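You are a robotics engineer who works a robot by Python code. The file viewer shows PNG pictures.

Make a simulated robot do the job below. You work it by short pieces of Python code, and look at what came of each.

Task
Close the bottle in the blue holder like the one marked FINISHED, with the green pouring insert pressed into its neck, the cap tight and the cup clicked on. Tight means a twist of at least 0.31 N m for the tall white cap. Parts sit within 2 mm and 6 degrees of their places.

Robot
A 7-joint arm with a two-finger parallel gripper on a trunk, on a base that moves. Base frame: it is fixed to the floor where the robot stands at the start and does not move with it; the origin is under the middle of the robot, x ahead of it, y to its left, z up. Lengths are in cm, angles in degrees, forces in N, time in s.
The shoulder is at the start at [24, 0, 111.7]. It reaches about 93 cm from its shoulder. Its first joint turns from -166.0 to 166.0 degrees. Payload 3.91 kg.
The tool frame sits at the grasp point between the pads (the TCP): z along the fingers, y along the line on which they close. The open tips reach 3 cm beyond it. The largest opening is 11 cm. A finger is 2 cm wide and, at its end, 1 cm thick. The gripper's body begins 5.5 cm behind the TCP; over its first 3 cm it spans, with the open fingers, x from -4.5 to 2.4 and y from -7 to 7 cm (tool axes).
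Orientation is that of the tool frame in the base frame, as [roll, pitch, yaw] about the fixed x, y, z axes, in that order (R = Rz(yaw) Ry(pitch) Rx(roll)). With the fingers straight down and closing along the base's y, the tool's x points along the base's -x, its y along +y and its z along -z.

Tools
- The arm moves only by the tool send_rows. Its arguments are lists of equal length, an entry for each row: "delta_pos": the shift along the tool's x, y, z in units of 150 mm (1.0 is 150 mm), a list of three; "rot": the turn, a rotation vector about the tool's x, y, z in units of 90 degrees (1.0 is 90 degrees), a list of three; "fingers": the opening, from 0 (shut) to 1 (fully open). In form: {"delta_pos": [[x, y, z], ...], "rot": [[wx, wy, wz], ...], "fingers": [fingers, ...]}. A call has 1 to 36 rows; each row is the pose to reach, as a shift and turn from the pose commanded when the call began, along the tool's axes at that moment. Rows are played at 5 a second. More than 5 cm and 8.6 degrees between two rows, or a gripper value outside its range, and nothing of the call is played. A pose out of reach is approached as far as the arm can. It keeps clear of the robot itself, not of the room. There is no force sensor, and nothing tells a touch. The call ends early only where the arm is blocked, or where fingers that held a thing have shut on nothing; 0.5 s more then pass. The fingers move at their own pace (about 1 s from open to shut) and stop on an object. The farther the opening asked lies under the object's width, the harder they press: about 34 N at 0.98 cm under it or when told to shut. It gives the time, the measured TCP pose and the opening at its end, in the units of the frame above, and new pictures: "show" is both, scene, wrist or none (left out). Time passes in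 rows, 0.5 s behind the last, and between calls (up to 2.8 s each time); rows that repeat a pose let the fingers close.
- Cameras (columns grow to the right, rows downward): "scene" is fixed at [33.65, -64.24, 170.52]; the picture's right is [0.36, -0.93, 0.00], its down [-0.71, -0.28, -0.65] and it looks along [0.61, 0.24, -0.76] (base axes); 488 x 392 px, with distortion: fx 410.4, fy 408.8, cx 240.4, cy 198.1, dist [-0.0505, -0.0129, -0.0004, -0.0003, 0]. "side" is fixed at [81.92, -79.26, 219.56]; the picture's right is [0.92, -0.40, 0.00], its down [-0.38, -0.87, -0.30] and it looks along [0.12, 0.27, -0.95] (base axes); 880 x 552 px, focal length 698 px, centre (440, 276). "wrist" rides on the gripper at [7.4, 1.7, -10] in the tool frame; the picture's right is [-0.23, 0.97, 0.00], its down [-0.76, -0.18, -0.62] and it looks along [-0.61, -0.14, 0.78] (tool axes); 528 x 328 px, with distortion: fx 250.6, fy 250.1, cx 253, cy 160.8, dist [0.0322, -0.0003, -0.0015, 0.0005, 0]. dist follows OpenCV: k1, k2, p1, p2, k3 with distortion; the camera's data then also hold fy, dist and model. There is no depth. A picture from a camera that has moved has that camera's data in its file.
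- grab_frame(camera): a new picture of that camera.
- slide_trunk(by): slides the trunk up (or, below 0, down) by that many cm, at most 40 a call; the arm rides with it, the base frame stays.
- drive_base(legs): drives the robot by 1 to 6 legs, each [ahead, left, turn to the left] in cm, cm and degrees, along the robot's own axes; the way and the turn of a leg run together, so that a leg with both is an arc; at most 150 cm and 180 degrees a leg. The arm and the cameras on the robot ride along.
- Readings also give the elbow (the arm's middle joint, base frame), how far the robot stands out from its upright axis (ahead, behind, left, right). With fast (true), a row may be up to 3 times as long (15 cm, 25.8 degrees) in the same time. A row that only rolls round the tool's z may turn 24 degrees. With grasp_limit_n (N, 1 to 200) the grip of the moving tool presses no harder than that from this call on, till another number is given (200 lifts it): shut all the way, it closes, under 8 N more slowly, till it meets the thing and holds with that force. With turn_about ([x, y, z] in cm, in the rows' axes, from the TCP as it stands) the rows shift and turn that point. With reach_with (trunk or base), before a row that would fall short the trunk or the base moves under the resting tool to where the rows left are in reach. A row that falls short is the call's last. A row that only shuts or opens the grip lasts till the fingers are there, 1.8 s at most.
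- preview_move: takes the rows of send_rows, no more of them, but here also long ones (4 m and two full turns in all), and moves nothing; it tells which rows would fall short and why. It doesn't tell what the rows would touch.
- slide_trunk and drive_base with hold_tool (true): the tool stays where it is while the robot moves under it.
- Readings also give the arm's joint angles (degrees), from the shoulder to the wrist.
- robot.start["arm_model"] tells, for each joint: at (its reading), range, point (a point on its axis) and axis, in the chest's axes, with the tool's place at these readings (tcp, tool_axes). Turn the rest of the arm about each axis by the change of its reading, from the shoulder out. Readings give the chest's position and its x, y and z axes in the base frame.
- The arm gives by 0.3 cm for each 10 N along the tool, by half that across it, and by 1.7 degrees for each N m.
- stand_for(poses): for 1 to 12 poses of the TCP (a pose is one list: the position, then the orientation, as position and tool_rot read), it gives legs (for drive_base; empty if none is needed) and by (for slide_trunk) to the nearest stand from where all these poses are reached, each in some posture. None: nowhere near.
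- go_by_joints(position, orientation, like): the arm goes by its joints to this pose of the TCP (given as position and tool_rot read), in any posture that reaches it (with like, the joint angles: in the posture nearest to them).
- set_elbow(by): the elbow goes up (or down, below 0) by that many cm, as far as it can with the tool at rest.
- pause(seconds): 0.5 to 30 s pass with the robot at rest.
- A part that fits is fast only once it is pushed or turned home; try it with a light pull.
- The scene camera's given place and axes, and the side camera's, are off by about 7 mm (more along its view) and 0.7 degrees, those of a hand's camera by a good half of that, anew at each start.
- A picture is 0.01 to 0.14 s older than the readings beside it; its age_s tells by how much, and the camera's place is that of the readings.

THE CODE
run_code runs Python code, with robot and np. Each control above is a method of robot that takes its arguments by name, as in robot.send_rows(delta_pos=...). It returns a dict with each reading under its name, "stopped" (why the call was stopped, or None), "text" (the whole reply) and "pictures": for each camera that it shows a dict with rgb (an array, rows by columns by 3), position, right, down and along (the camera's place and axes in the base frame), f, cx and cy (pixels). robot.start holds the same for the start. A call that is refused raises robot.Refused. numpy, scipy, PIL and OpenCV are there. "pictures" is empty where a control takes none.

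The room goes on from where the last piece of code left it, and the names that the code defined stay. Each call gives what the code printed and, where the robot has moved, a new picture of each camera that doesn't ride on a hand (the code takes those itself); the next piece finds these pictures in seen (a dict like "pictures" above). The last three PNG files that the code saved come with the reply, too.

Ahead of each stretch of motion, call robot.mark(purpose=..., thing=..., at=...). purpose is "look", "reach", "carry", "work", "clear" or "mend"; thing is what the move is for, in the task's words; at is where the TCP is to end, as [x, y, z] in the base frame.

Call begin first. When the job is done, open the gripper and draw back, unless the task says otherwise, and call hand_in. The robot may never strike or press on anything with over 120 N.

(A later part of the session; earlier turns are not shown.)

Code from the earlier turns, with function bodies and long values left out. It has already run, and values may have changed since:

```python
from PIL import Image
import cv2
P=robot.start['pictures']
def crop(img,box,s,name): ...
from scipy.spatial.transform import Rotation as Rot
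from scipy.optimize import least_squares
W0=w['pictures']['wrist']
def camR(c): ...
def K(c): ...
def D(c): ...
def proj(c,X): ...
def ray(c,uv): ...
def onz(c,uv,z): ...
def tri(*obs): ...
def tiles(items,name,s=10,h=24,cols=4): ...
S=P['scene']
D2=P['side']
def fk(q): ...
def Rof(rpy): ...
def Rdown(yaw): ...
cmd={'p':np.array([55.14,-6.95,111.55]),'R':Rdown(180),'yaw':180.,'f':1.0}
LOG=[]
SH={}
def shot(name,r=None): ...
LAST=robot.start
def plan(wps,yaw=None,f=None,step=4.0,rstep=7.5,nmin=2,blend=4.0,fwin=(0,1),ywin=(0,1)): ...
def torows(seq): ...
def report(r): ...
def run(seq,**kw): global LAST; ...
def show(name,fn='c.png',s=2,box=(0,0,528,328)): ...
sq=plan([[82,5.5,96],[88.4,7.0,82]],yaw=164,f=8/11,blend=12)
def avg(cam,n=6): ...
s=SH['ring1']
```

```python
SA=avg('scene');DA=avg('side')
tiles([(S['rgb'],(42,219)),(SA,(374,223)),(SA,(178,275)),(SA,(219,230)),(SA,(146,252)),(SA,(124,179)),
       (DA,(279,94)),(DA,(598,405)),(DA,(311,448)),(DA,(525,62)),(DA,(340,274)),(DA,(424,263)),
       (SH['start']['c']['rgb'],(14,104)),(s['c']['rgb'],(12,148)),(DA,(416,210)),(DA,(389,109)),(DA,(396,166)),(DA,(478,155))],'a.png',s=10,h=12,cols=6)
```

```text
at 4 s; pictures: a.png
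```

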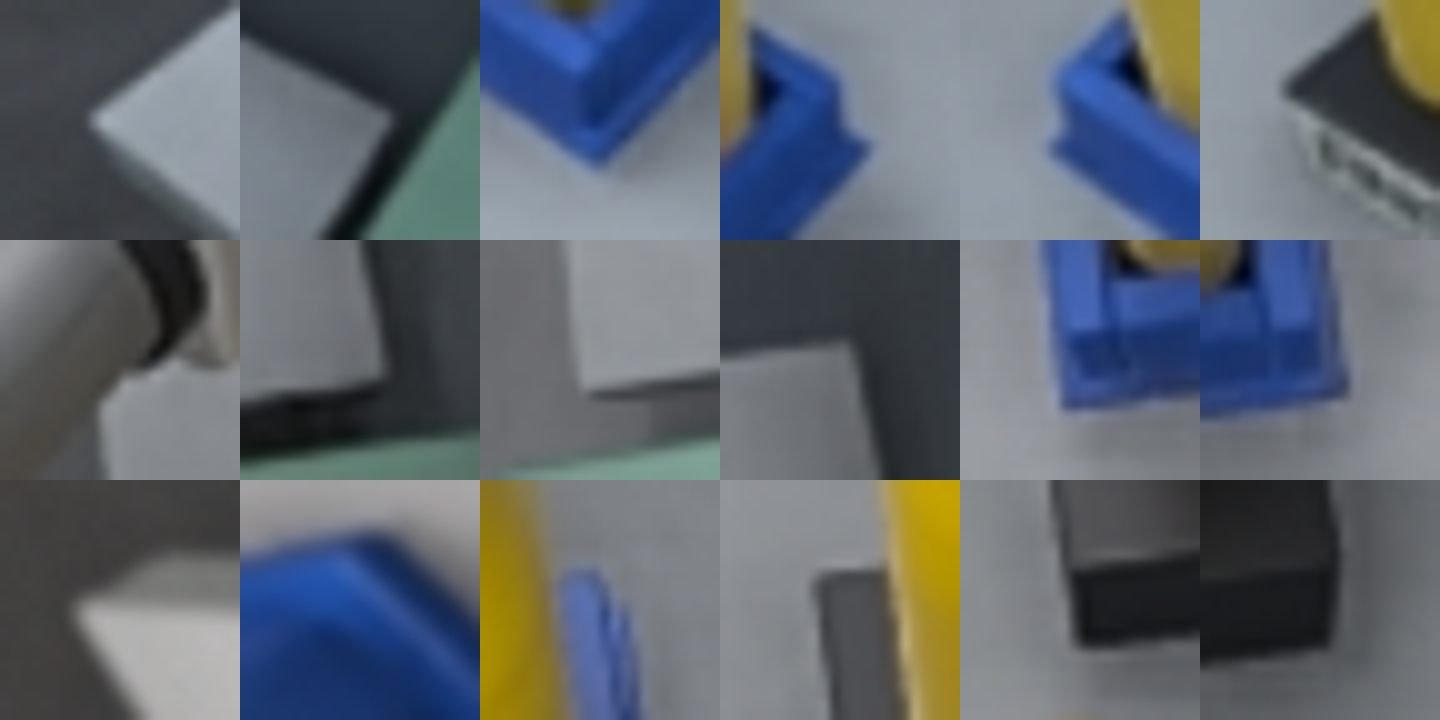

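```python
from scipy.ndimage import map_coordinates, gaussian_filter1d
s0=SH['start']
WP0=np.mean([x['R'].T@(x['c']['position']-x['p']) for x in SH.values()],0)
WR0=Rot.from_matrix([camR(x['c'])@x['R'] for x in SH.values()]).mean().as_matrix()
print(WP0,[ (x['R'].T@(x['c']['position']-x['p'])).round(3) for x in SH.values()])
V={};PR={};RES={}
def par(n,v,sig=None,mu=None):
    V[n]=np.atleast_1d(np.array(v,float))
    if sig is not None: PR[n]=(V[n].copy() if mu is None else np.array(mu,float),np.array(sig,float))
def rv(a): return cv2.Rodrigues(np.radians(np.array(a,float)))[0]
par('wrist',np.zeros(6),[.25]*3+[.3]*3);par('scene',np.zeros(6),[.6]*3+[.5]*3);par('side',np.zeros(6),[.6]*3+[.5]*3)
def addshot(n): par('s_'+n,np.zeros(6),[.035]*3+[.07]*3)
def tool(n):
    d=V['s_'+n];return SH[n]['p']+d[:3],rv(d[3:])@SH[n]['R']
R0c={'scene':camR(S),'side':camR(D2)}
def cam(n):
    if n in('scene','side'):
        c=P[n];d=V[n];return c['position']+d[:3],rv(d[3:])@R0c[n],c
    d=V['wrist']
    if n=='tool': return WP0+d[:3],rv(d[3:])@WR0,W0
    p,R=tool(n);return p+R@(WP0+d[:3]),rv(d[3:])@WR0@R.T,W0
def pj(n,X):
    o,R,c=cam(n);Y=(np.atleast_2d(X)-o)@R.T;x=Y[:,0]/Y[:,2];y=Y[:,1]/Y[:,2]
    k1,k2,p1,p2,_=D(c);r2=x*x+y*y;f=1+k1*r2+k2*r2*r2
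    return np.c_[c['f']*(x*f+2*p1*x*y+p2*(r2+2*x*x))+c['cx'],c.get('fy',c['f'])*(y*f+p1*(r2+2*y*y)+2*p2*x*y)+c['cy']]
def cc(n):
    o,R,c=cam(n);c=dict(c);c.update(position=o,right=R[0],down=R[1],along=R[2]);return c
def obs(key,n,fn,uv,sig=.5): RES[key]=lambda:((pj(n,fn())-uv)/sig).ravel()
def solve(names=None,keys=None,verbose=True):
    names=names or list(V);keys=keys or list(RES);sz=np.cumsum([0]+[len(V[n]) for n in names])
    def f(x):
        for i,n in enumerate(names): V[n]=x[sz[i]:sz[i+1]].copy()
        return np.concatenate([RES[k]() for k in keys]+[(V[n]-PR[n][0])/PR[n][1] for n in names if n in PR])
    r=least_squares(f,np.concatenate([V[n] for n in names]),loss='soft_l1',f_scale=2.,x_scale='jac',max_nfev=40);f(r.x)
    sd=np.sqrt(np.diag(np.linalg.pinv(r.jac.T@r.jac)))
    if verbose:
        for i,n in enumerate(names):
            if not n.startswith('s_'): print(n,V[n].round(2),'+-',sd[sz[i]:sz[i+1]].round(2))
        print({k:round(float(np.sqrt(np.mean(RES[k]()**2))),1) for k in keys})
for n in SH: addshot(n)
par('fa',.97,.05);par('fz',3.0,.04);par('fw',0,.03)
def fing(key,w,pts):
    for (sx,sy),uv in zip([(1,-1),(-1,-1),(1,1),(-1,1)],pts):
        if uv is not None: obs(f'{key}{sx}{sy}','tool',lambda sx=sx,sy=sy:np.array([sx*V['fa'][0],sy*(w/2+V['fw'][0]),V['fz'][0]]),uv,.4)
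fing('f11',11.0,[(157.5,131.0),(171.2,155.5),(345.7,91.5),(345.9,122.5)])
fing('f8',8.13,[(179.8,126.8),(191.8,151.8),(318.7,97.7),(320.8,127.5)])
par('tz',71.);par('tab',[-15.2,74.2,136.4,-41.9,44.])
def tcorner(i,j):
    a=np.radians(V['tab'][0]);n=np.array([np.cos(a),np.sin(a)]);t=np.array([-n[1],n[0]])
    return np.r_[n*V['tab'][1+i]+t*V['tab'][3+j],V['tz'][0]]
for n,ij,uv in [('scene',(0,1),(38.8,219.2)),('scene',(1,0),(377.6,222.8)),('side',(0,1),(276.8,93)),('side',(1,0),(600.6,406.6)),('side',(0,0),(309.3,451)),('side',(1,1),(526,60.2)),('start',(0,0),(9.2,104.5))]:
    obs(f'tc{n}{ij}',n,lambda ij=ij:tcorner(*ij),uv)
par('Hnr',[79.6,-27.7]);par('Hfr',[99,-32.7]);par('Hnl',[83,-15]);par('Pl',[105,5,74.])
for n,k,uv in [('scene','Hnr',(177.8,279.9)),('side','Hnr',(338.2,279.2)),('start','Hnr',(189.7,149.8)),('scene','Hfr',(222.2,233.2)),('side','Hfr',(426.8,266.7)),('scene','Hnl',(142.9,255.4)),('start','Hnl',(245,151.1)),('ring1','Hnl',(14.3,140.8)),('start','Pl',(281.8,197.7))]:
    obs(k+n,n,lambda k=k:np.r_[V[k][:2],V['tz'][0]],uv,.6)
obs('Pls','scene',lambda:V['Pl'],(120.3,176));obs('Pld','side',lambda:V['Pl'],(386.5,106.6))
def tw(n,x): p,R=tool(n);return p+np.array(x)@R.T
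obs('ftd','side',lambda:tw('ring1',[0,-4.8,2.9]),(318.2,139.3),1.);obs('fts','scene',lambda:tw('ring1',[0,-4.7,2.9]),(94.3,212.5),1.)
par('ring',[88.6,7.1]);par('ringd',[2.65,.9],[1,.4])
for n,uv in [('start',(339.9,153.4)),('ring1',(253.8,81.7)),('scene',(88.8,217.8)),('side',(320.4,133))]:
    obs('rc'+n,n,lambda:np.r_[V['ring'],V['tz'][0]+V['ringd'][1]/2],uv,1.)
solve(verbose=False)
TH=np.linspace(0,2*np.pi,120,endpoint=False)
def circ(c,z,r): return np.c_[c[0]+r*np.cos(TH),c[1]+r*np.sin(TH),np.full(len(TH),z)]
def img(n): return {'scene':S['rgb'],'side':D2['rgb']}[n] if n in('scene','side') else SH[n]['c']['rgb']
DBG={}
def edge(ch,p,nv,rng,sign=-1):
    t=np.arange(-rng,rng+.01,.125);q=p+t[:,None]*nv
    tv=np.array([-nv[1],nv[0]])
    pr=np.mean([map_coordinates(ch,[q[:,1]+o*tv[1]-.5,q[:,0]+o*tv[0]-.5],order=1,mode='nearest') for o in(-1,0,1)],0)
    g=gaussian_filter1d(pr,5,order=1,mode='nearest')*8;g=np.abs(g) if sign==0 else g*sign
    i=np.argmax(g);return q[i],g[i],(3<i<len(t)-4)
def sil(key,n,fn,im,wts,angs=range(0,360,15),rng=4,sig=.7,sign=-1,thr=3):
    ch=im.astype(float)@np.array(wts,float);pp=pj(n,fn());E=[];N=[]
    for a in angs:
        nv=np.array([np.cos(np.radians(a)),np.sin(np.radians(a))]);p=pp[np.argmax(pp@nv)]
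        q,g,ok=edge(ch,p,nv,rng,sign)
        if ok and g>thr and 1<q[0]<im.shape[1]-1 and 1<q[1]<im.shape[0]-1:E.append(q);N.append(nv)
    E=np.array(E);N=np.array(N);h=(E*N).sum(1)
    RES[key]=lambda:((pj(n,fn())@N.T).max(0)-h)/sig
    DBG[key]=(n,fn,im,E)
def dbg(groups,fn='a.png',size=480,cols=3):
    ims=[]
    for keys in groups:
        keys=[keys] if isinstance(keys,str) else keys
        allp=np.vstack([pj(DBG[k][0],DBG[k][1]()) for k in keys]);c=((allp.min(0)+allp.max(0))/2).round().astype(int);h=int(np.ptp(allp,axis=0).max()/2*1.25+3)
        im=np.array(Image.fromarray(DBG[keys[0]][2]).crop((c[0]-h,c[1]-h,c[0]+h,c[1]+h)).resize((size,size),Image.BICUBIC));sc=size/(2*h)
        for k in keys:
            n,f,_,E=DBG[k]
            for p in pj(n,f()): cv2.circle(im,tuple(((p-c+h)*sc).astype(int).tolist()),1,(0,255,255),-1)
            for p in E: cv2.circle(im,tuple(((p-c+h)*sc).astype(int).tolist()),3,(255,0,255),1)
        ims.append(im)
    cols=min(cols,len(ims));rows=(len(ims)+cols-1)//cols;out=Image.new('RGB',(cols*size,rows*size))
    for i,im in enumerate(ims): out.paste(Image.fromarray(im),((i%cols)*size,(i//cols)*size))
    out.save(fn)
ringfn=lambda:np.vstack([circ(V['ring'],V['tz'][0]+z,V['ringd'][0]) for z in(0,V['ringd'][1])])
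for n in ['start','ring1','scene','side']:
    sil('rs'+n,n,ringfn,img(n),[.5,-1,0]);RES.pop('rc'+n)
solve();dbg(['rs'+n for n in ['start','ring1','scene','side']],cols=4,size=380)
print('neck',tri((cc('scene'),(155.8,184.6)),(cc('side'),(338.2,192.7))))
```

```text
[  7.24374949   1.75467253 -10.06270776] [array([  7.328,   1.73 , -10.107]), array([  7.16 ,   1.779, -10.018])]
wrist [ 0.29  0.09  0.13  0.01 -0.24  0.11] +- [0.05 0.03 0.08 0.13 0.11 0.09]
scene [-0.57 -0.06  1.03 -0.31 -0.06 -0.14] +- [0.51 0.45 0.47 0.28 0.2  0.15]
side [-0.05  0.22 -0.11 -0.1   0.25 -0.13] +- [0.46 0.46 0.42 0.17 0.17 0.16]
fa [0.96] +- [0.01]
fz [3.] +- [0.04]
fw [0.01] +- [0.02]
tz [72.15] +- [0.13]
tab [-15.24  73.78 134.83 -41.92  42.99] +- [0.15 0.1  0.22 0.32 0.25]
Hnr [ 79.15 -27.87] +- [0.13 0.14]
Hfr [ 98.13 -33.05] +- [0.17 0.17]
Hnl [ 82.74 -14.87] +- [0.08 0.14]
Pl [103.97   3.83  78.71] +- [0.27 0.7  1.25]
ring [88.27  7.38] +- [0.07 0.05]
ringd [2.63 0.92] +- [0.03 0.12]
{'f111-1': 0.2, 'f11-1-1': 0.6, 'f1111': 0.7, 'f11-11': 0.4, 'f81-1': 0.6, 'f8-1-1': 0.4, 'f811': 0.2, 'f8-11': 0.5, 'tcscene(0, 1)': 0.5, 'tcscene(1, 0)': 0.4, 'tcside(0, 1)': 0.0, 'tcside(1, 0)': 0.1, 'tcside(0, 0)': 0.5, 'tcside(1, 1)': 0.4, 'tcstart(0, 0)': 0.1, 'Hnrscene': 0.4, 'Hnrside': 0.7, 'Hnrstart': 0.6, 'Hfrscene': 0.3, 'Hfrside': 0.2, 'Hnlscene': 0.2, 'Hnlstart': 0.6, 'Hnlring1': 0.3, 'Plstart': 53.4, 'Pls': 4.3, 'Pld': 2.0, 'ftd': 0.5, 'fts': 0.4, 'rsstart': 0.2, 'rsring1': 0.2, 'rsscene': 0.2, 'rsside': 0.2}
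neck (array([ 85.6 , -22.91, 102.38]), [0.03, 0.03])
at 4 s; pictures: a.png
```

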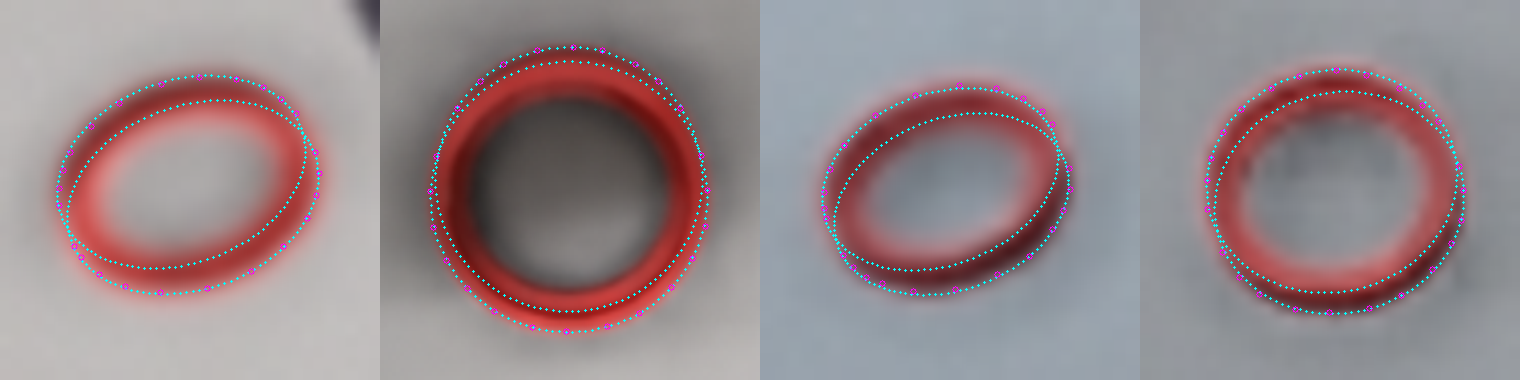

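```python
g=robot.grab_frame(camera='wrist');print(g.keys(),g['text'])
for c in (SH['ring1']['c'],g['pictures']['wrist']): print({a:b for a,b in c.items() if a in('position','right','down','along','age_s')})
for n,x in SH.items(): print(n,(camR(x['c'])@x['R']).round(4), (camR(x['c'])@x['cR']).round(4), x['cR'].T@(x['c']['position']-x['cp']))
RES.pop('Plstart');par('Pr',[100,-10])
obs('Prs','start',lambda:np.r_[V['Pr'],V['tz'][0]],(281.8,197.7),.6);obs('Prd','side',lambda:np.r_[V['Pr'],V['tz'][0]],(395.8,170.7),.6)
solve()
```

```text
dict_keys(['stopped', 'text', 'taken', 'pictures']) taken
{'position': array([81.97, 10.8 , 91.99]), 'right': array([ 0.4841,  0.875 , -0.0022]), 'down': array([ 0.6859, -0.3779,  0.6219]), 'along': array([ 0.5434, -0.3026, -0.783 ]), 'age_s': 0.035}
{'position': array([81.97, 10.8 , 91.99]), 'right': array([ 0.4841,  0.875 , -0.0022]), 'down': array([ 0.6859, -0.3779,  0.6219]), 'along': array([ 0.5434, -0.3026, -0.783 ]), 'age_s': 0.035}
start [[-2.270e-01  9.739e-01  1.000e-04]
 [-7.604e-01 -1.772e-01 -6.248e-01]
 [-6.085e-01 -1.419e-01  7.808e-01]] [[-2.270e-01  9.739e-01  5.000e-04]
 [-7.615e-01 -1.772e-01 -6.235e-01]
 [-6.071e-01 -1.419e-01  7.819e-01]] [  7.28   1.73 -10.12]
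ring1 [[-2.259e-01  9.742e-01 -3.000e-04]
 [-7.610e-01 -1.766e-01 -6.243e-01]
 [-6.082e-01 -1.408e-01  7.812e-01]] [[-0.2242  0.9746  0.0022]
 [-0.7634 -0.1742 -0.6219]
 [-0.6057 -0.1411  0.7831]] [ 7.22833466  1.88044625 -9.99      ]
wrist [ 0.28  0.1   0.13 -0.01 -0.2   0.12] +- [0.05 0.03 0.08 0.13 0.11 0.09]
scene [-0.61 -0.03  1.09 -0.31 -0.07 -0.07] +- [0.51 0.44 0.48 0.28 0.2  0.15]
side [ 0.04  0.21  0.12 -0.05  0.26 -0.12] +- [0.46 0.46 0.42 0.17 0.17 0.16]
fa [0.96] +- [0.01]
fz [3.] +- [0.04]
fw [0.] +- [0.02]
tz [72.14] +- [0.13]
tab [-15.22  73.77 134.93 -42.02  42.97] +- [0.15 0.1  0.22 0.32 0.25]
Hnr [ 79.15 -27.9 ] +- [0.13 0.14]
Hfr [ 98.17 -33.08] +- [0.17 0.17]
Hnl [ 82.72 -14.9 ] +- [0.08 0.14]
Pl [104.72   5.54  76.07] +- [0.19 0.29 0.45]
ring [88.27  7.37] +- [0.07 0.05]
ringd [2.64 0.88] +- [0.03 0.12]
Pr [100.89  -8.67] +- [0.16 0.14]
{'f111-1': 0.2, 'f11-1-1': 0.6, 'f1111': 0.7, 'f11-11': 0.4, 'f81-1': 0.6, 'f8-1-1': 0.4, 'f811': 0.2, 'f8-11': 0.5, 'tcscene(0, 1)': 0.7, 'tcscene(1, 0)': 0.5, 'tcside(0, 1)': 0.2, 'tcside(1, 0)': 0.1, 'tcside(0, 0)': 0.6, 'tcside(1, 1)': 0.4, 'tcstart(0, 0)': 0.2, 'Hnrscene': 0.3, 'Hnrside': 0.6, 'Hnrstart': 0.5, 'Hfrscene': 0.3, 'Hfrside': 0.2, 'Hnlscene': 0.2, 'Hnlstart': 0.6, 'Hnlring1': 0.3, 'Pls': 0.4, 'Pld': 0.3, 'ftd': 0.5, 'fts': 0.5, 'rsstart': 0.1, 'rsring1': 0.2, 'rsscene': 0.1, 'rsside': 0.2, 'Prs': 0.4, 'Prd': 0.3}
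at 4 s; pictures: none, as the robot has not moved
```

```python
def shot2(n):
    shot(n);SH[n]['c']['rgb']=avg('wrist',5);addshot(n);show(n)
    x=SH[n];print('cam in tool',(x['R'].T@(x['c']['position']-x['p'])).round(2),'in cmd',(x['cR'].T@(x['c']['position']-x['cp'])).round(2))
robot.mark(purpose='reach',thing='red ring',at=[88.3,7.33,75.35])
run(plan([[88.3,7.33,75.35]],f=6.8/11,step=1.6));shot2('ring2')
sil('rsring2','ring2',ringfn,img('ring2'),[.5,-1,0],rng=6)
print(RES['rsring2']().round(1))
solve();dbg(['rsring2'],size=700)
```

```text
t 5.1 stopped None pos [88.45, 7.39, 75.91] err [0.15 0.06 0.56] roterr [ 0.59 -0.48  0.1 ] w 6.79 
  q [22.2, 81.9, -103.3, 57.1, -89.4, 73.8, -128.4] elbow [58.05, -10.64, 105.84] chest [13.88, -0.03, 111.83]
cam in tool [  7.29   1.73 -10.06] in cmd [  7.22   1.7  -10.6 ]
[-7.7 -0.9 -1.4]
wrist [ 0.26  0.09  0.12 -0.11 -0.22  0.11] +- [0.05 0.03 0.08 0.12 0.11 0.09]
scene [-0.64 -0.05  1.09 -0.3  -0.06 -0.07] +- [0.52 0.44 0.48 0.28 0.2  0.15]
side [ 0.02  0.2   0.14 -0.05  0.26 -0.12] +- [0.46 0.46 0.42 0.17 0.16 0.16]
fa [0.96] +- [0.01]
fz [3.] +- [0.04]
fw [0.01] +- [0.02]
tz [72.08] +- [0.13]
tab [-15.22  73.73 134.92 -42.03  43.  ] +- [0.15 0.1  0.22 0.32 0.25]
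Hnr [ 79.11 -27.88] +- [0.13 0.14]
Hfr [ 98.15 -33.07] +- [0.17 0.17]
Hnl [ 82.69 -14.9 ] +- [0.08 0.14]
Pl [104.7    5.57  76.02] +- [0.19 0.29 0.45]
ring [88.24  7.4 ] +- [0.07 0.04]
ringd [2.64 0.91] +- [0.03 0.12]
Pr [100.87  -8.64] +- [0.16 0.14]
{'f111-1': 0.2, 'f11-1-1': 0.6, 'f1111': 0.7, 'f11-11': 0.4, 'f81-1': 0.6, 'f8-1-1': 0.4, 'f811': 0.2, 'f8-11': 0.5, 'tcscene(0, 1)': 0.7, 'tcscene(1, 0)': 0.5, 'tcside(0, 1)': 0.2, 'tcside(1, 0)': 0.1, 'tcside(0, 0)': 0.6, 'tcside(1, 1)': 0.4, 'tcstart(0, 0)': 0.2, 'Hnrscene': 0.4, 'Hnrside': 0.6, 'Hnrstart': 0.5, 'Hfrscene': 0.3, 'Hfrside': 0.2, 'Hnlscene': 0.1, 'Hnlstart': 0.6, 'Hnlring1': 0.2, 'Pls': 0.4, 'Pld': 0.3, 'ftd': 0.5, 'fts': 0.5, 'rsstart': 0.2, 'rsring1': 0.2, 'rsscene': 0.1, 'rsside': 0.2, 'Prs': 0.4, 'Prd': 0.3, 'rsring2': 3.1}
at 5 s; pictures: scene, side, c.png, a.png
```

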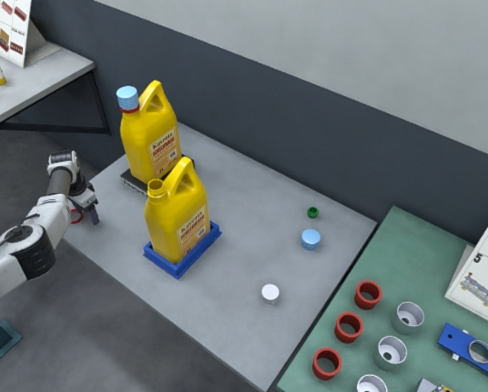

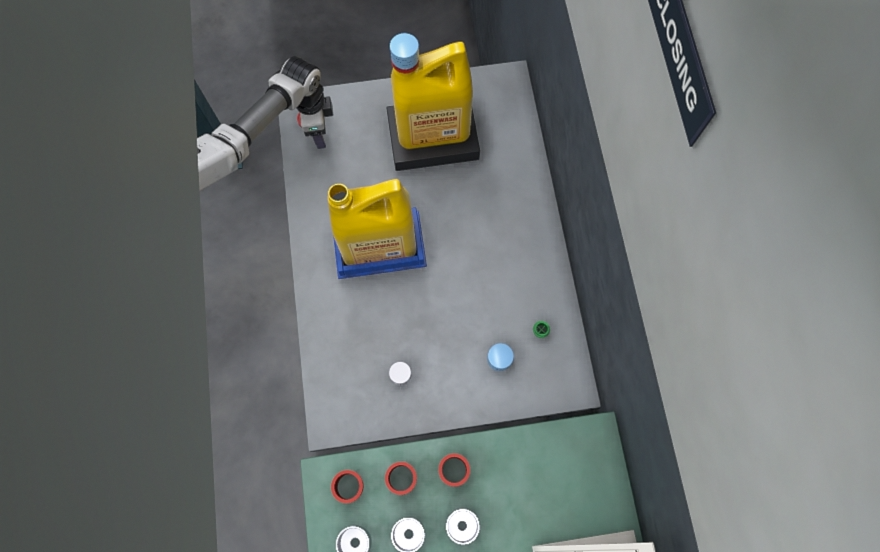

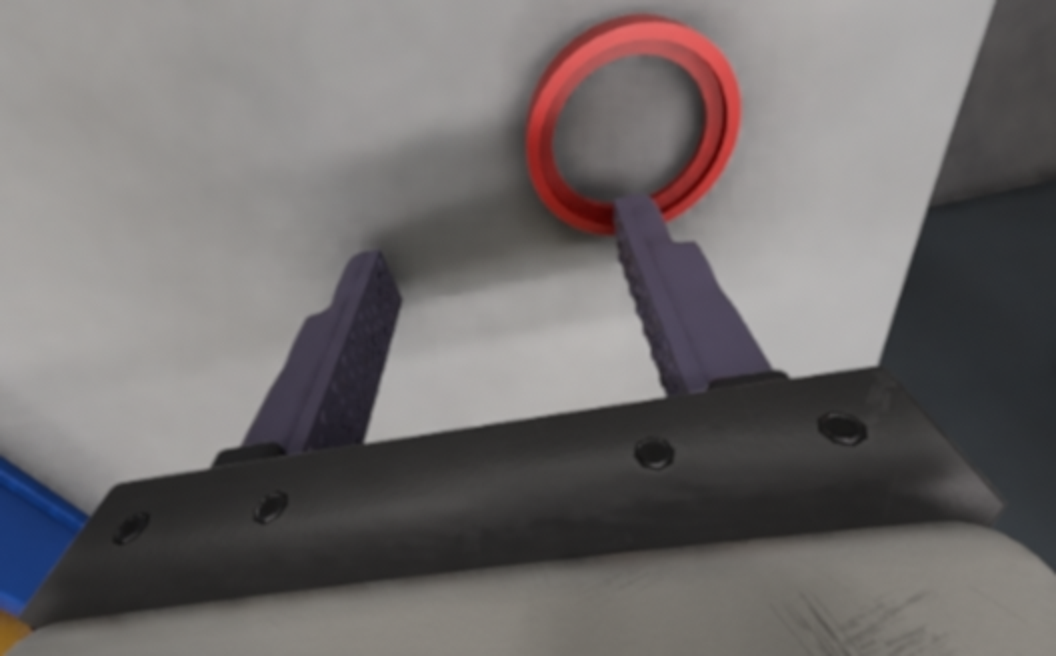

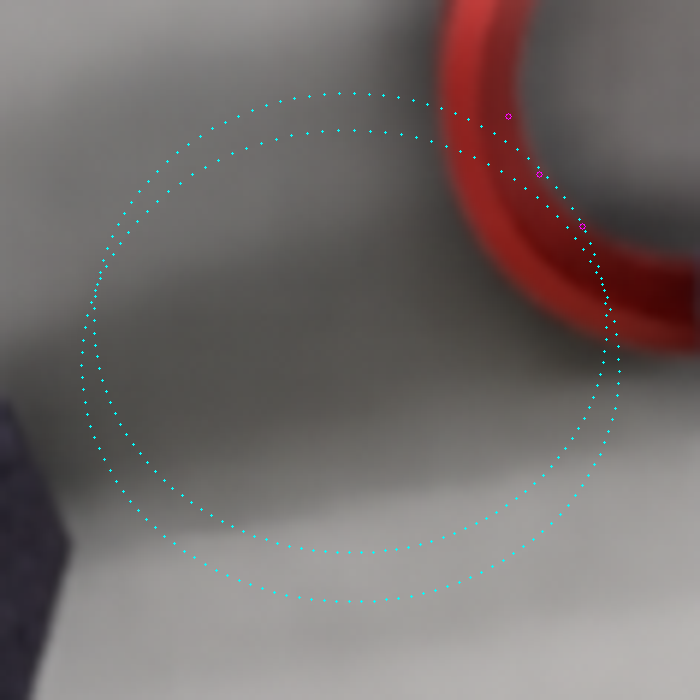

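```python
RES.pop('rsring2');solve(verbose=False)
x=onz(cc('ring2'),(317,63),72.6);print(x)
par('ringB',x[:2])
ringfnB=lambda:np.vstack([circ(V['ringB'],V['tz'][0]+z,V['ringd'][0]) for z in(0,V['ringd'][1])])
angs=[a for a in range(0,360,15) if not 45<a<105]
for it in range(2):
    sil('rsring2','ring2',ringfnB,img('ring2'),[.5,-1,0],rng=6,angs=angs);solve(['ringB'],['rsring2'],verbose=False)
RES['touch']=lambda:np.array([(tw('ring2',[.9,3.6,3.0])[2]-V['tz'][0]-V['ringd'][1]+.02)/.05])
solve();dbg(['rsring2'],size=700)
tiles([(img('ring2'),(190,140)),(img('ring2'),(315,115))],'b.png',s=10,h=30,cols=2)
d=np.abs(seen['side']['rgb'].astype(int)-D2['rgb']).clip(0,80)*3;Image.fromarray(d.astype(np.uint8)).save('c.png')
```

```text
[87.00296124 12.16121106 72.6       ]
wrist [ 0.27  0.1   0.16 -0.02 -0.19  0.12] +- [0.04 0.03 0.07 0.12 0.1  0.09]
scene [-0.62 -0.05  1.1  -0.3  -0.08 -0.06] +- [0.51 0.44 0.48 0.28 0.2  0.15]
side [ 0.04  0.19  0.15 -0.05  0.25 -0.12] +- [0.46 0.45 0.41 0.17 0.16 0.16]
fa [0.96] +- [0.01]
fz [3.] +- [0.04]
fw [-0.] +- [0.02]
tz [72.1] +- [0.08]
tab [-15.22  73.79 134.97 -42.05  42.97] +- [0.15 0.1  0.2  0.31 0.25]
Hnr [ 79.16 -27.92] +- [0.13 0.13]
Hfr [ 98.19 -33.1 ] +- [0.17 0.15]
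Hnl [ 82.73 -14.92] +- [0.08 0.12]
Pl [104.74   5.53  76.03] +- [0.19 0.29 0.44]
ring [88.29  7.36] +- [0.05 0.05]
ringd [2.65 0.88] +- [0.02 0.08]
Pr [100.92  -8.68] +- [0.15 0.14]
ringB [87.21 11.92] +- [0.05 0.04]
{'f111-1': 0.2, 'f11-1-1': 0.6, 'f1111': 0.7, 'f11-11': 0.4, 'f81-1': 0.6, 'f8-1-1': 0.4, 'f811': 0.2, 'f8-11': 0.5, 'tcscene(0, 1)': 0.7, 'tcscene(1, 0)': 0.5, 'tcside(0, 1)': 0.2, 'tcside(1, 0)': 0.1, 'tcside(0, 0)': 0.5, 'tcside(1, 1)': 0.4, 'tcstart(0, 0)': 0.2, 'Hnrscene': 0.3, 'Hnrside': 0.6, 'Hnrstart': 0.5, 'Hfrscene': 0.3, 'Hfrside': 0.2, 'Hnlscene': 0.1, 'Hnlstart': 0.6, 'Hnlring1': 0.2, 'Pls': 0.4, 'Pld': 0.3, 'ftd': 0.5, 'fts': 0.5, 'rsstart': 0.2, 'rsring1': 0.2, 'rsscene': 0.1, 'rsside': 0.2, 'Prs': 0.4, 'Prd': 0.3, 'rsring2': 0.4, 'touch': 0.2}
at 5 s; pictures: a.png, b.png, c.png
```

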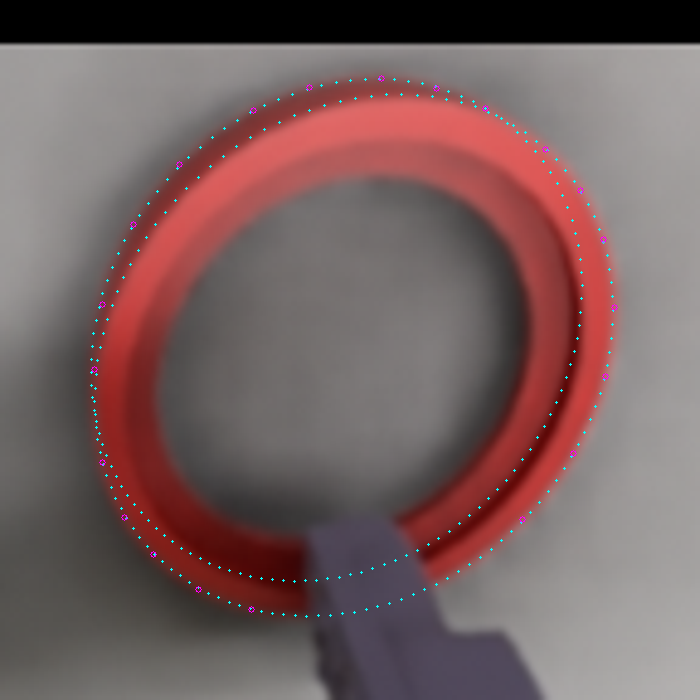

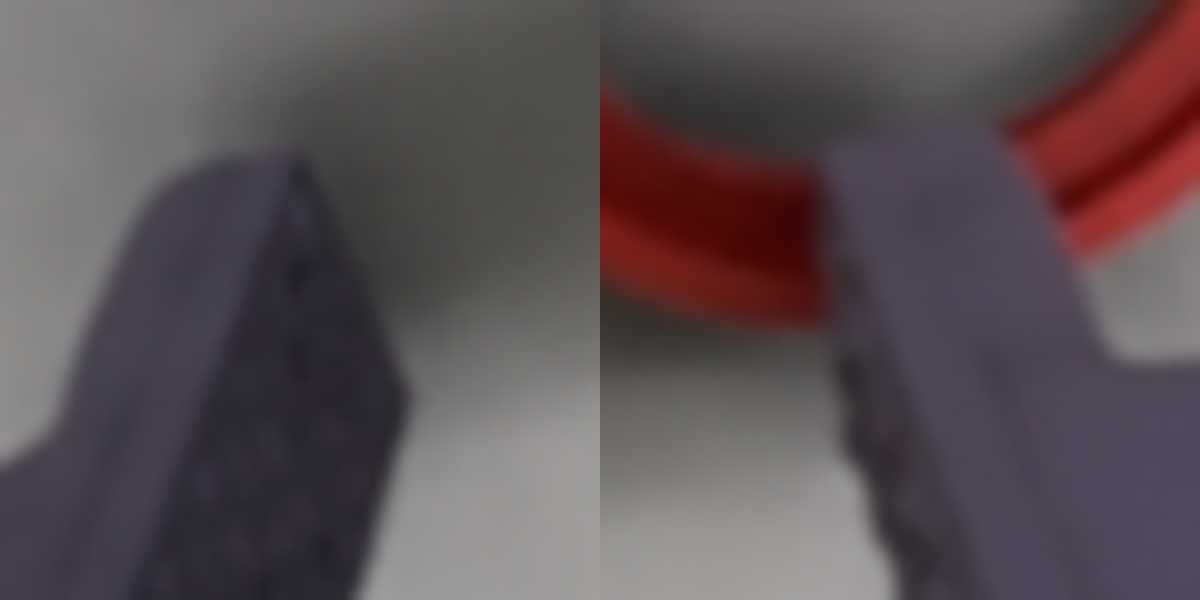

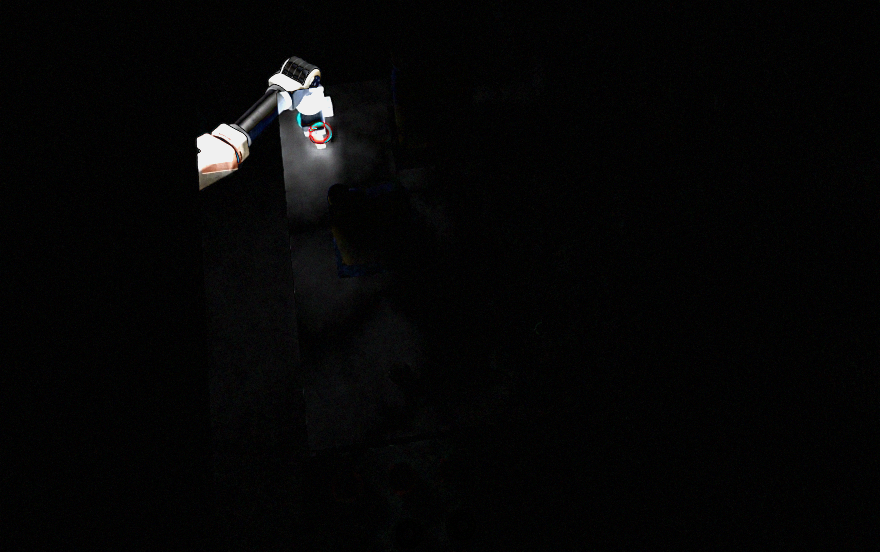

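```python
fing('f68',6.79,[(190.3,124.8),(201.2,149.4),(307.0,99.6),None])
robot.mark(purpose='mend',thing='red ring',at=[87.22,11.9,76.9])
run(plan([[88.35,7.36,78.0],[87.22,11.9,78.0],[87.22,11.9,76.9]],step=1.5,blend=1.2));shot2('ring3')
sil('rsring3','ring3',ringfnB,img('ring3'),[.5,-1,0],rng=6)
print(RES['rsring3']().round(1));dbg(['rsring3'],size=600)
```

```text
t 7.1 stopped None pos [87.06, 11.93, 76.93] err [-0.16  0.03  0.03] roterr [-0.03 -0.1   0.1 ] w 6.81 
  q [19.6, 83.3, -103.3, 60.8, -89.5, 75.0, -122.2] elbow [58.58, -8.78, 106.74] chest [13.98, 0.05, 111.79]
cam in tool [  7.31   1.63 -10.14] in cmd [  7.49   1.6  -10.16]
[-1.6 -1.1 -0.4  0.4  0.7  1.4  2.   2.3  2.9  3.   2.9  2.5  2.5  1.8
  1.2  0.2 -1.1 -2.1 -2.5 -3.2 -3.2 -2.9 -1.3 -1.8]
at 7 s; pictures: scene, side, c.png, a.png
```

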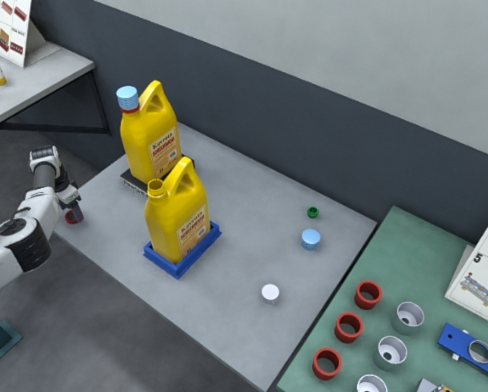

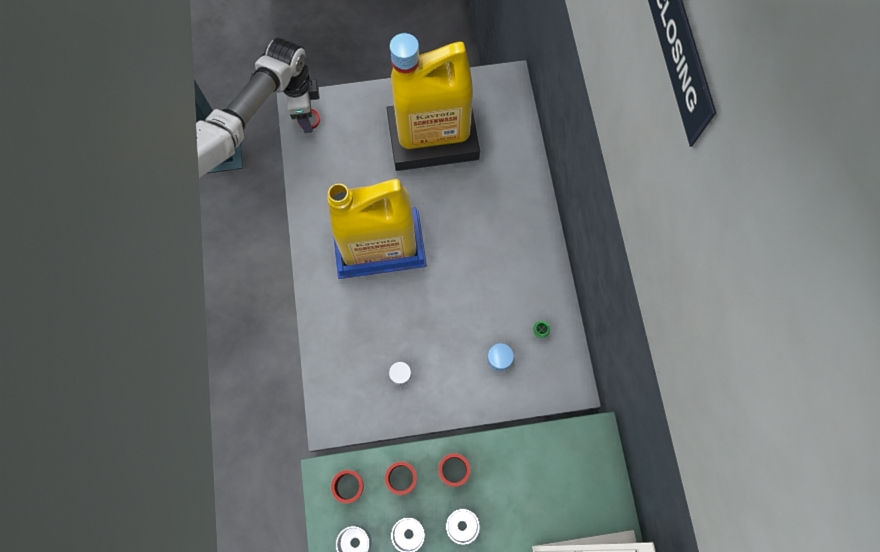

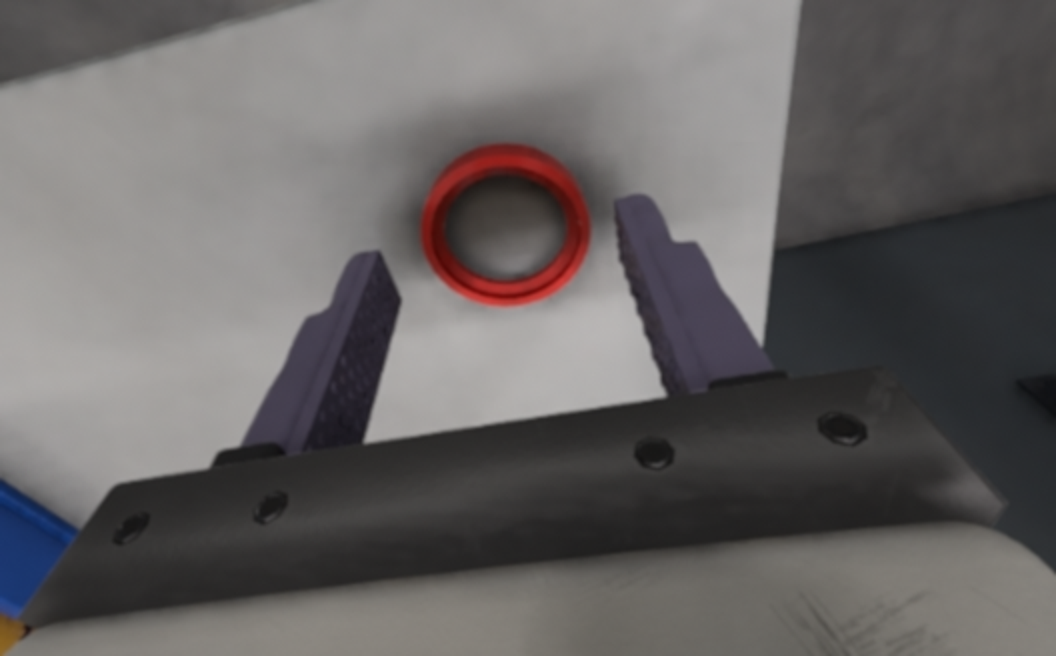

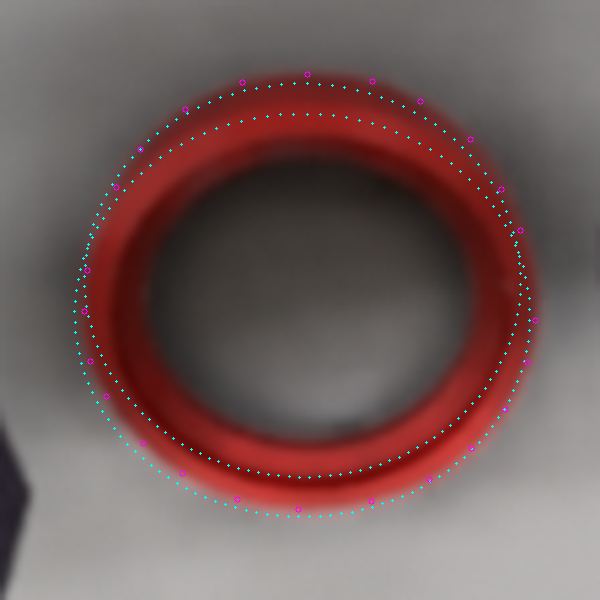

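```python
WPN=np.array([7.35,1.71,-10.04]);WRN=Rot.from_matrix([camR(x['c'])@x['R'] for x in SH.values()]).mean().as_matrix()
def addshot(n):
    x=SH[n];Rc=camR(x['c']).T@WRN;dr=Rot.from_matrix(Rc@x['R'].T).as_rotvec(degrees=True)
    pc=x['c']['position']-rv(dr/2)@x['R']@WPN
    par('s_'+n,np.r_[(pc-x['p'])*.5,dr*.5],[.05]*3+[.07]*3)
for n in SH: addshot(n);print(n,V['s_'+n].round(2))
solve(verbose=False)
p,R=tool('ring3');print(V['ringB'],p,V['tz'],V['ringd'],V['wrist'].round(2))
tgt=cmd['p']+np.r_[V['ringB'],V['tz'][0]+3.2]-p;print(tgt)
robot.mark(purpose='reach',thing='red ring',at=tgt.round(2).tolist())
sq=plan([tgt],step=1.,f=6.4/11)+[(tgt,164,0.)]
run(sq,grasp_limit_n=34);shot2('ring4')
```

```text
start [ 0.01  0.01  0.04 -0.05 -0.04 -0.01]
ring1 [ 0.1   0.01 -0.01 -0.04 -0.02  0.03]
ring2 [ 0.03  0.01  0.01  0.05  0.04 -0.02]
ring3 [ 0.01 -0.04  0.05  0.05 -0.   -0.  ]
[87.22330705 11.96075796] [87.08150589 11.86709952 77.00743431] [72.05754675] [2.64537169 0.91886105] [ 0.28  0.1   0.13 -0.04 -0.2   0.1 ]
[87.36180117 11.99365844 75.15011244]
t 9.1 stopped None pos [87.25, 11.96, 75.0] err [-0.11 -0.03 -0.15] roterr [ 0.07 -0.12  0.1 ] w 5.35 
  q [18.4, 81.5, -103.9, 58.2, -90.0, 73.6, -123.3] elbow [58.56, -7.8, 105.51] chest [13.98, 0.05, 111.79]
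cam in tool [  7.44   1.84 -10.1 ] in cmd [ 7.55  1.74 -9.94]
at 9 s; pictures: scene, side, c.png
```

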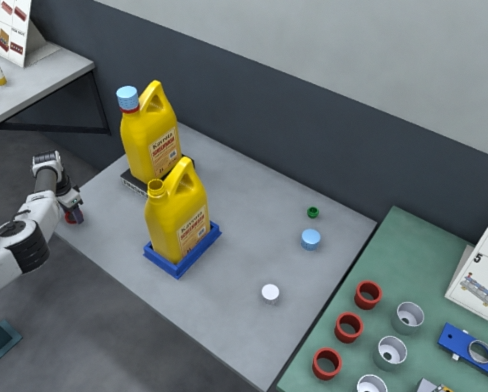

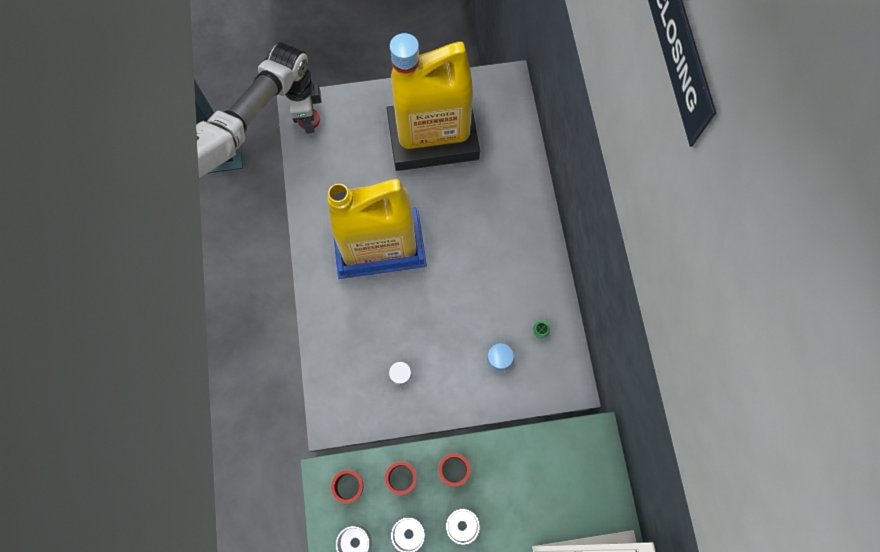

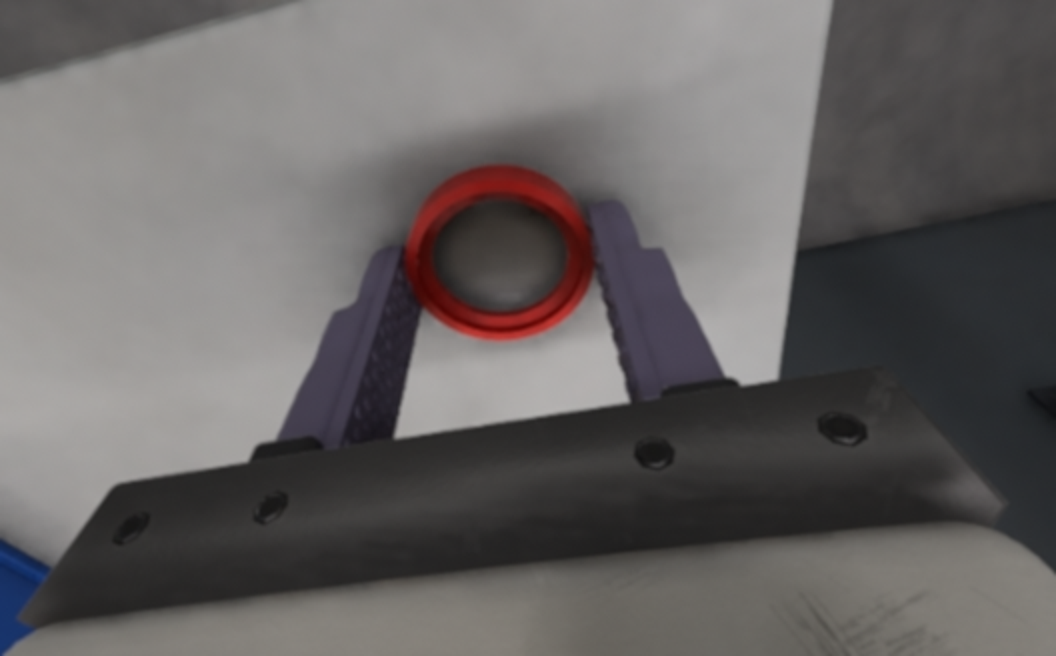

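```python
par('ringT',[0,0,3.05])
ringfnT=lambda:np.vstack([circ(V['ringT'],V['ringT'][2]-z,V['ringd'][0]) for z in(0,V['ringd'][1])])
for it in range(2):
    sil('rsT','tool',ringfnT,img('ring4'),[1,-1,0],rng=6,angs=[a for a in range(0,360,10)]);solve(['ringT'],['rsT'],verbose=it)
nk=tri((cc('scene'),(155.8,184.6)),(cc('side'),(338.2,192.7)))[0];print(nk)
robot.mark(purpose='carry',thing='red ring',at=[85.6,-22.9,103.5])
sq=plan([[87.2,11.5,88],[86.5,0,111.5],[85.6,-22.9,111.5],[85.6,-22.9,109.5]],blend=12)
print(len(sq),robot.preview_move(**torows(sq))['text'])
run(sq);shot2('neck1')
```

```text
ringT [ 0.04 -0.01  3.  ] +- [0.02 0.01 0.03]
{'rsT': 0.6}
[ 85.74 -22.92 102.29]
20 every row is in reach
t 13.5 stopped None pos [85.61, -22.84, 109.62] err [0.01 0.06 0.12] roterr [-0.07  0.12  0.1 ] w 5.35 
  q [45.9, 106.5, -88.4, 49.3, -78.4, 102.0, -159.3] elbow [50.7, -21.99, 122.02] chest [13.98, 0.05, 111.79]
cam in tool [  7.21   1.73 -10.07] in cmd [  7.2    1.79 -10.2 ]
at 14 s; pictures: scene, side, c.png
```

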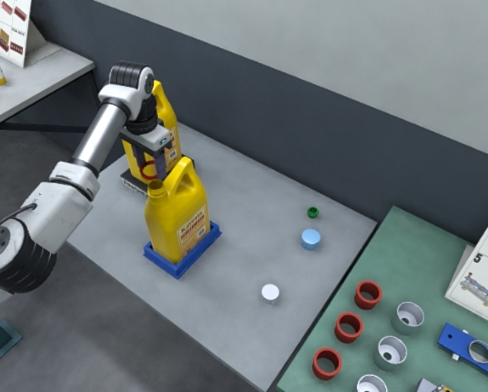

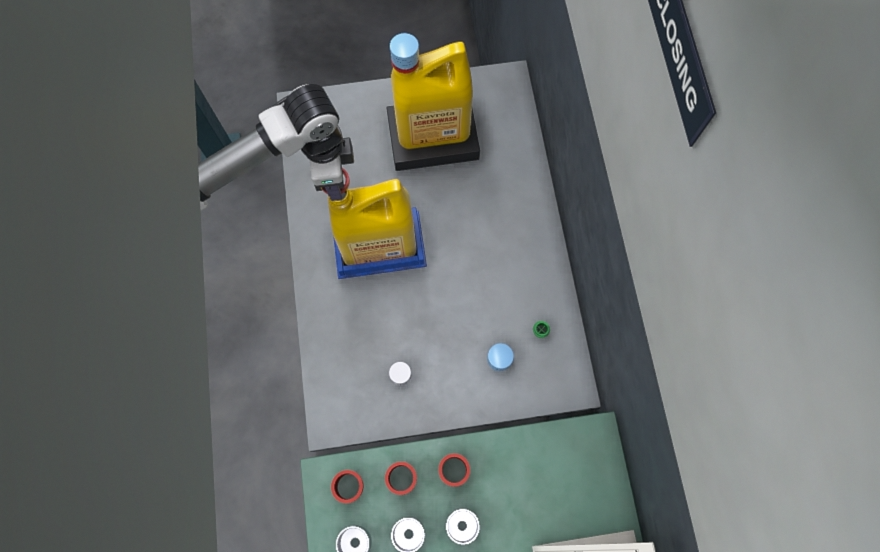

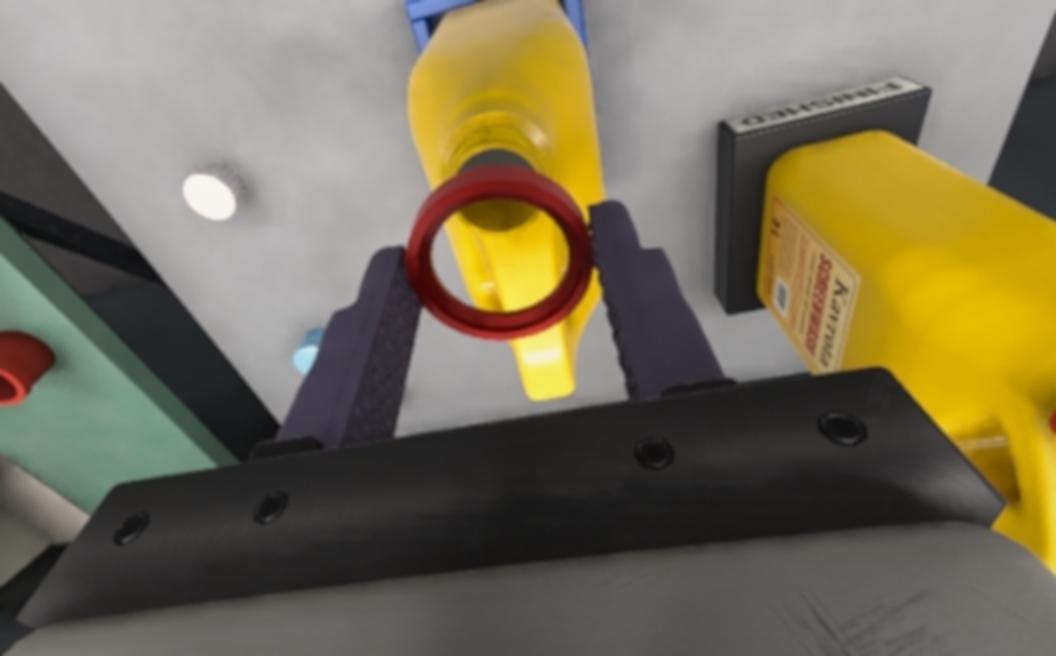

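```python
crop(img('neck1'),(195,30,310,175),8,'b.png')
par('neck',nk);par('nri',1.55)
nin=lambda:circ(V['neck'],V['neck'][2],V['nri'][0])
for it in range(2):
    sil('nS','scene',nin,img('scene'),[.5,.5,0],rng=2,sign=1);sil('nD','side',nin,img('side'),[.5,.5,0],rng=2,sign=1)
    sil('n1','neck1',nin,img('neck1'),[.5,.5,0],rng=4,sign=1,angs=list(range(40,141,10))+list(range(220,321,10)),sig=.5)
    solve(['neck','nri'],['nS','nD','n1'],verbose=False)
par('cap',[83.7,-53.2,75.7]);par('capr',2.3)
capfn=lambda:circ(V['cap'],V['cap'][2],V['capr'][0])
V['cap']=tri((cc('scene'),(270.4,291.8)),(cc('side'),(400,372.6)))[0]
for it in range(2):
    for n in('scene','side','neck1'): sil('cap'+n,n,capfn,img(n),[.3,.5,.2],rng=3)
    solve(['cap','capr'],['capscene','capside','capneck1'],verbose=False)
solve();dbg(['nS','nD','n1','capscene','capside','capneck1'])
tiles([(img('neck1'),(365,68)),(img('neck1'),(455,48)),(SH['neck1']['scene']['rgb'],(155,170)),(SH['neck1']['side']['rgb'],(338,186))],'c.png',s=10,h=20,cols=4)
```

```text
wrist [ 0.24  0.1   0.15 -0.13 -0.18  0.1 ] +- [0.04 0.03 0.07 0.12 0.1  0.08]
scene [-0.66 -0.02  1.61 -0.21 -0.16  0.03] +- [0.34 0.29 0.3  0.18 0.13 0.11]
side [-0.53  0.11  0.52 -0.1   0.02 -0.02] +- [0.33 0.33 0.37 0.12 0.14 0.12]
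fa [0.96] +- [0.01]
fz [3.01] +- [0.04]
fw [0.01] +- [0.02]
tz [72.02] +- [0.07]
tab [-15.17  73.83 135.24 -42.28  43.03] +- [0.12 0.09 0.18 0.25 0.22]
Hnr [ 79.23 -27.98] +- [0.12 0.12]
Hfr [ 98.32 -33.16] +- [0.15 0.15]
Hnl [ 82.8  -14.97] +- [0.08 0.12]
Pl [104.83   5.57  76.03] +- [0.19 0.29 0.44]
ring [88.35  7.37] +- [0.06 0.05]
ringd [2.64 0.97] +- [0.01 0.05]
Pr [101.02  -8.68] +- [0.15 0.14]
ringB [87.23 11.96] +- [0.05 0.04]
ringT [ 0.03 -0.01  3.06] +- [0.04 0.02 0.08]
neck [ 85.55 -22.98 102.48] +- [0.07 0.05 0.15]
nri [1.56] +- [0.01]
cap [ 83.58 -53.22  75.13] +- [0.11 0.12 0.17]
capr [2.25] +- [0.02]
{'f111-1': 0.4, 'f11-1-1': 0.8, 'f1111': 0.7, 'f11-11': 0.5, 'f81-1': 0.5, 'f8-1-1': 0.0, 'f811': 0.4, 'f8-11': 0.8, 'tcscene(0, 1)': 0.7, 'tcscene(1, 0)': 0.1, 'tcside(0, 1)': 0.4, 'tcside(1, 0)': 0.3, 'tcside(0, 0)': 0.4, 'tcside(1, 1)': 0.5, 'tcstart(0, 0)': 0.3, 'Hnrscene': 0.5, 'Hnrside': 0.7, 'Hnrstart': 0.5, 'Hfrscene': 0.4, 'Hfrside': 0.3, 'Hnlscene': 0.1, 'Hnlstart': 0.5, 'Hnlring1': 0.1, 'Pls': 0.5, 'Pld': 0.3, 'ftd': 0.6, 'fts': 0.5, 'rsstart': 0.2, 'rsring1': 0.2, 'rsscene': 0.2, 'rsside': 0.2, 'Prs': 0.5, 'Prd': 0.4, 'rsring2': 0.4, 'touch': 0.5, 'f681-1': 0.9, 'f68-1-1': 1.4, 'f6811': 1.4, 'rsring3': 0.3, 'rsT': 0.5, 'nS': 0.7, 'nD': 0.3, 'n1': 0.3, 'capscene': 0.1, 'capside': 0.1, 'capneck1': 0.2}
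at 14 s; pictures: b.png, a.png, c.png
```

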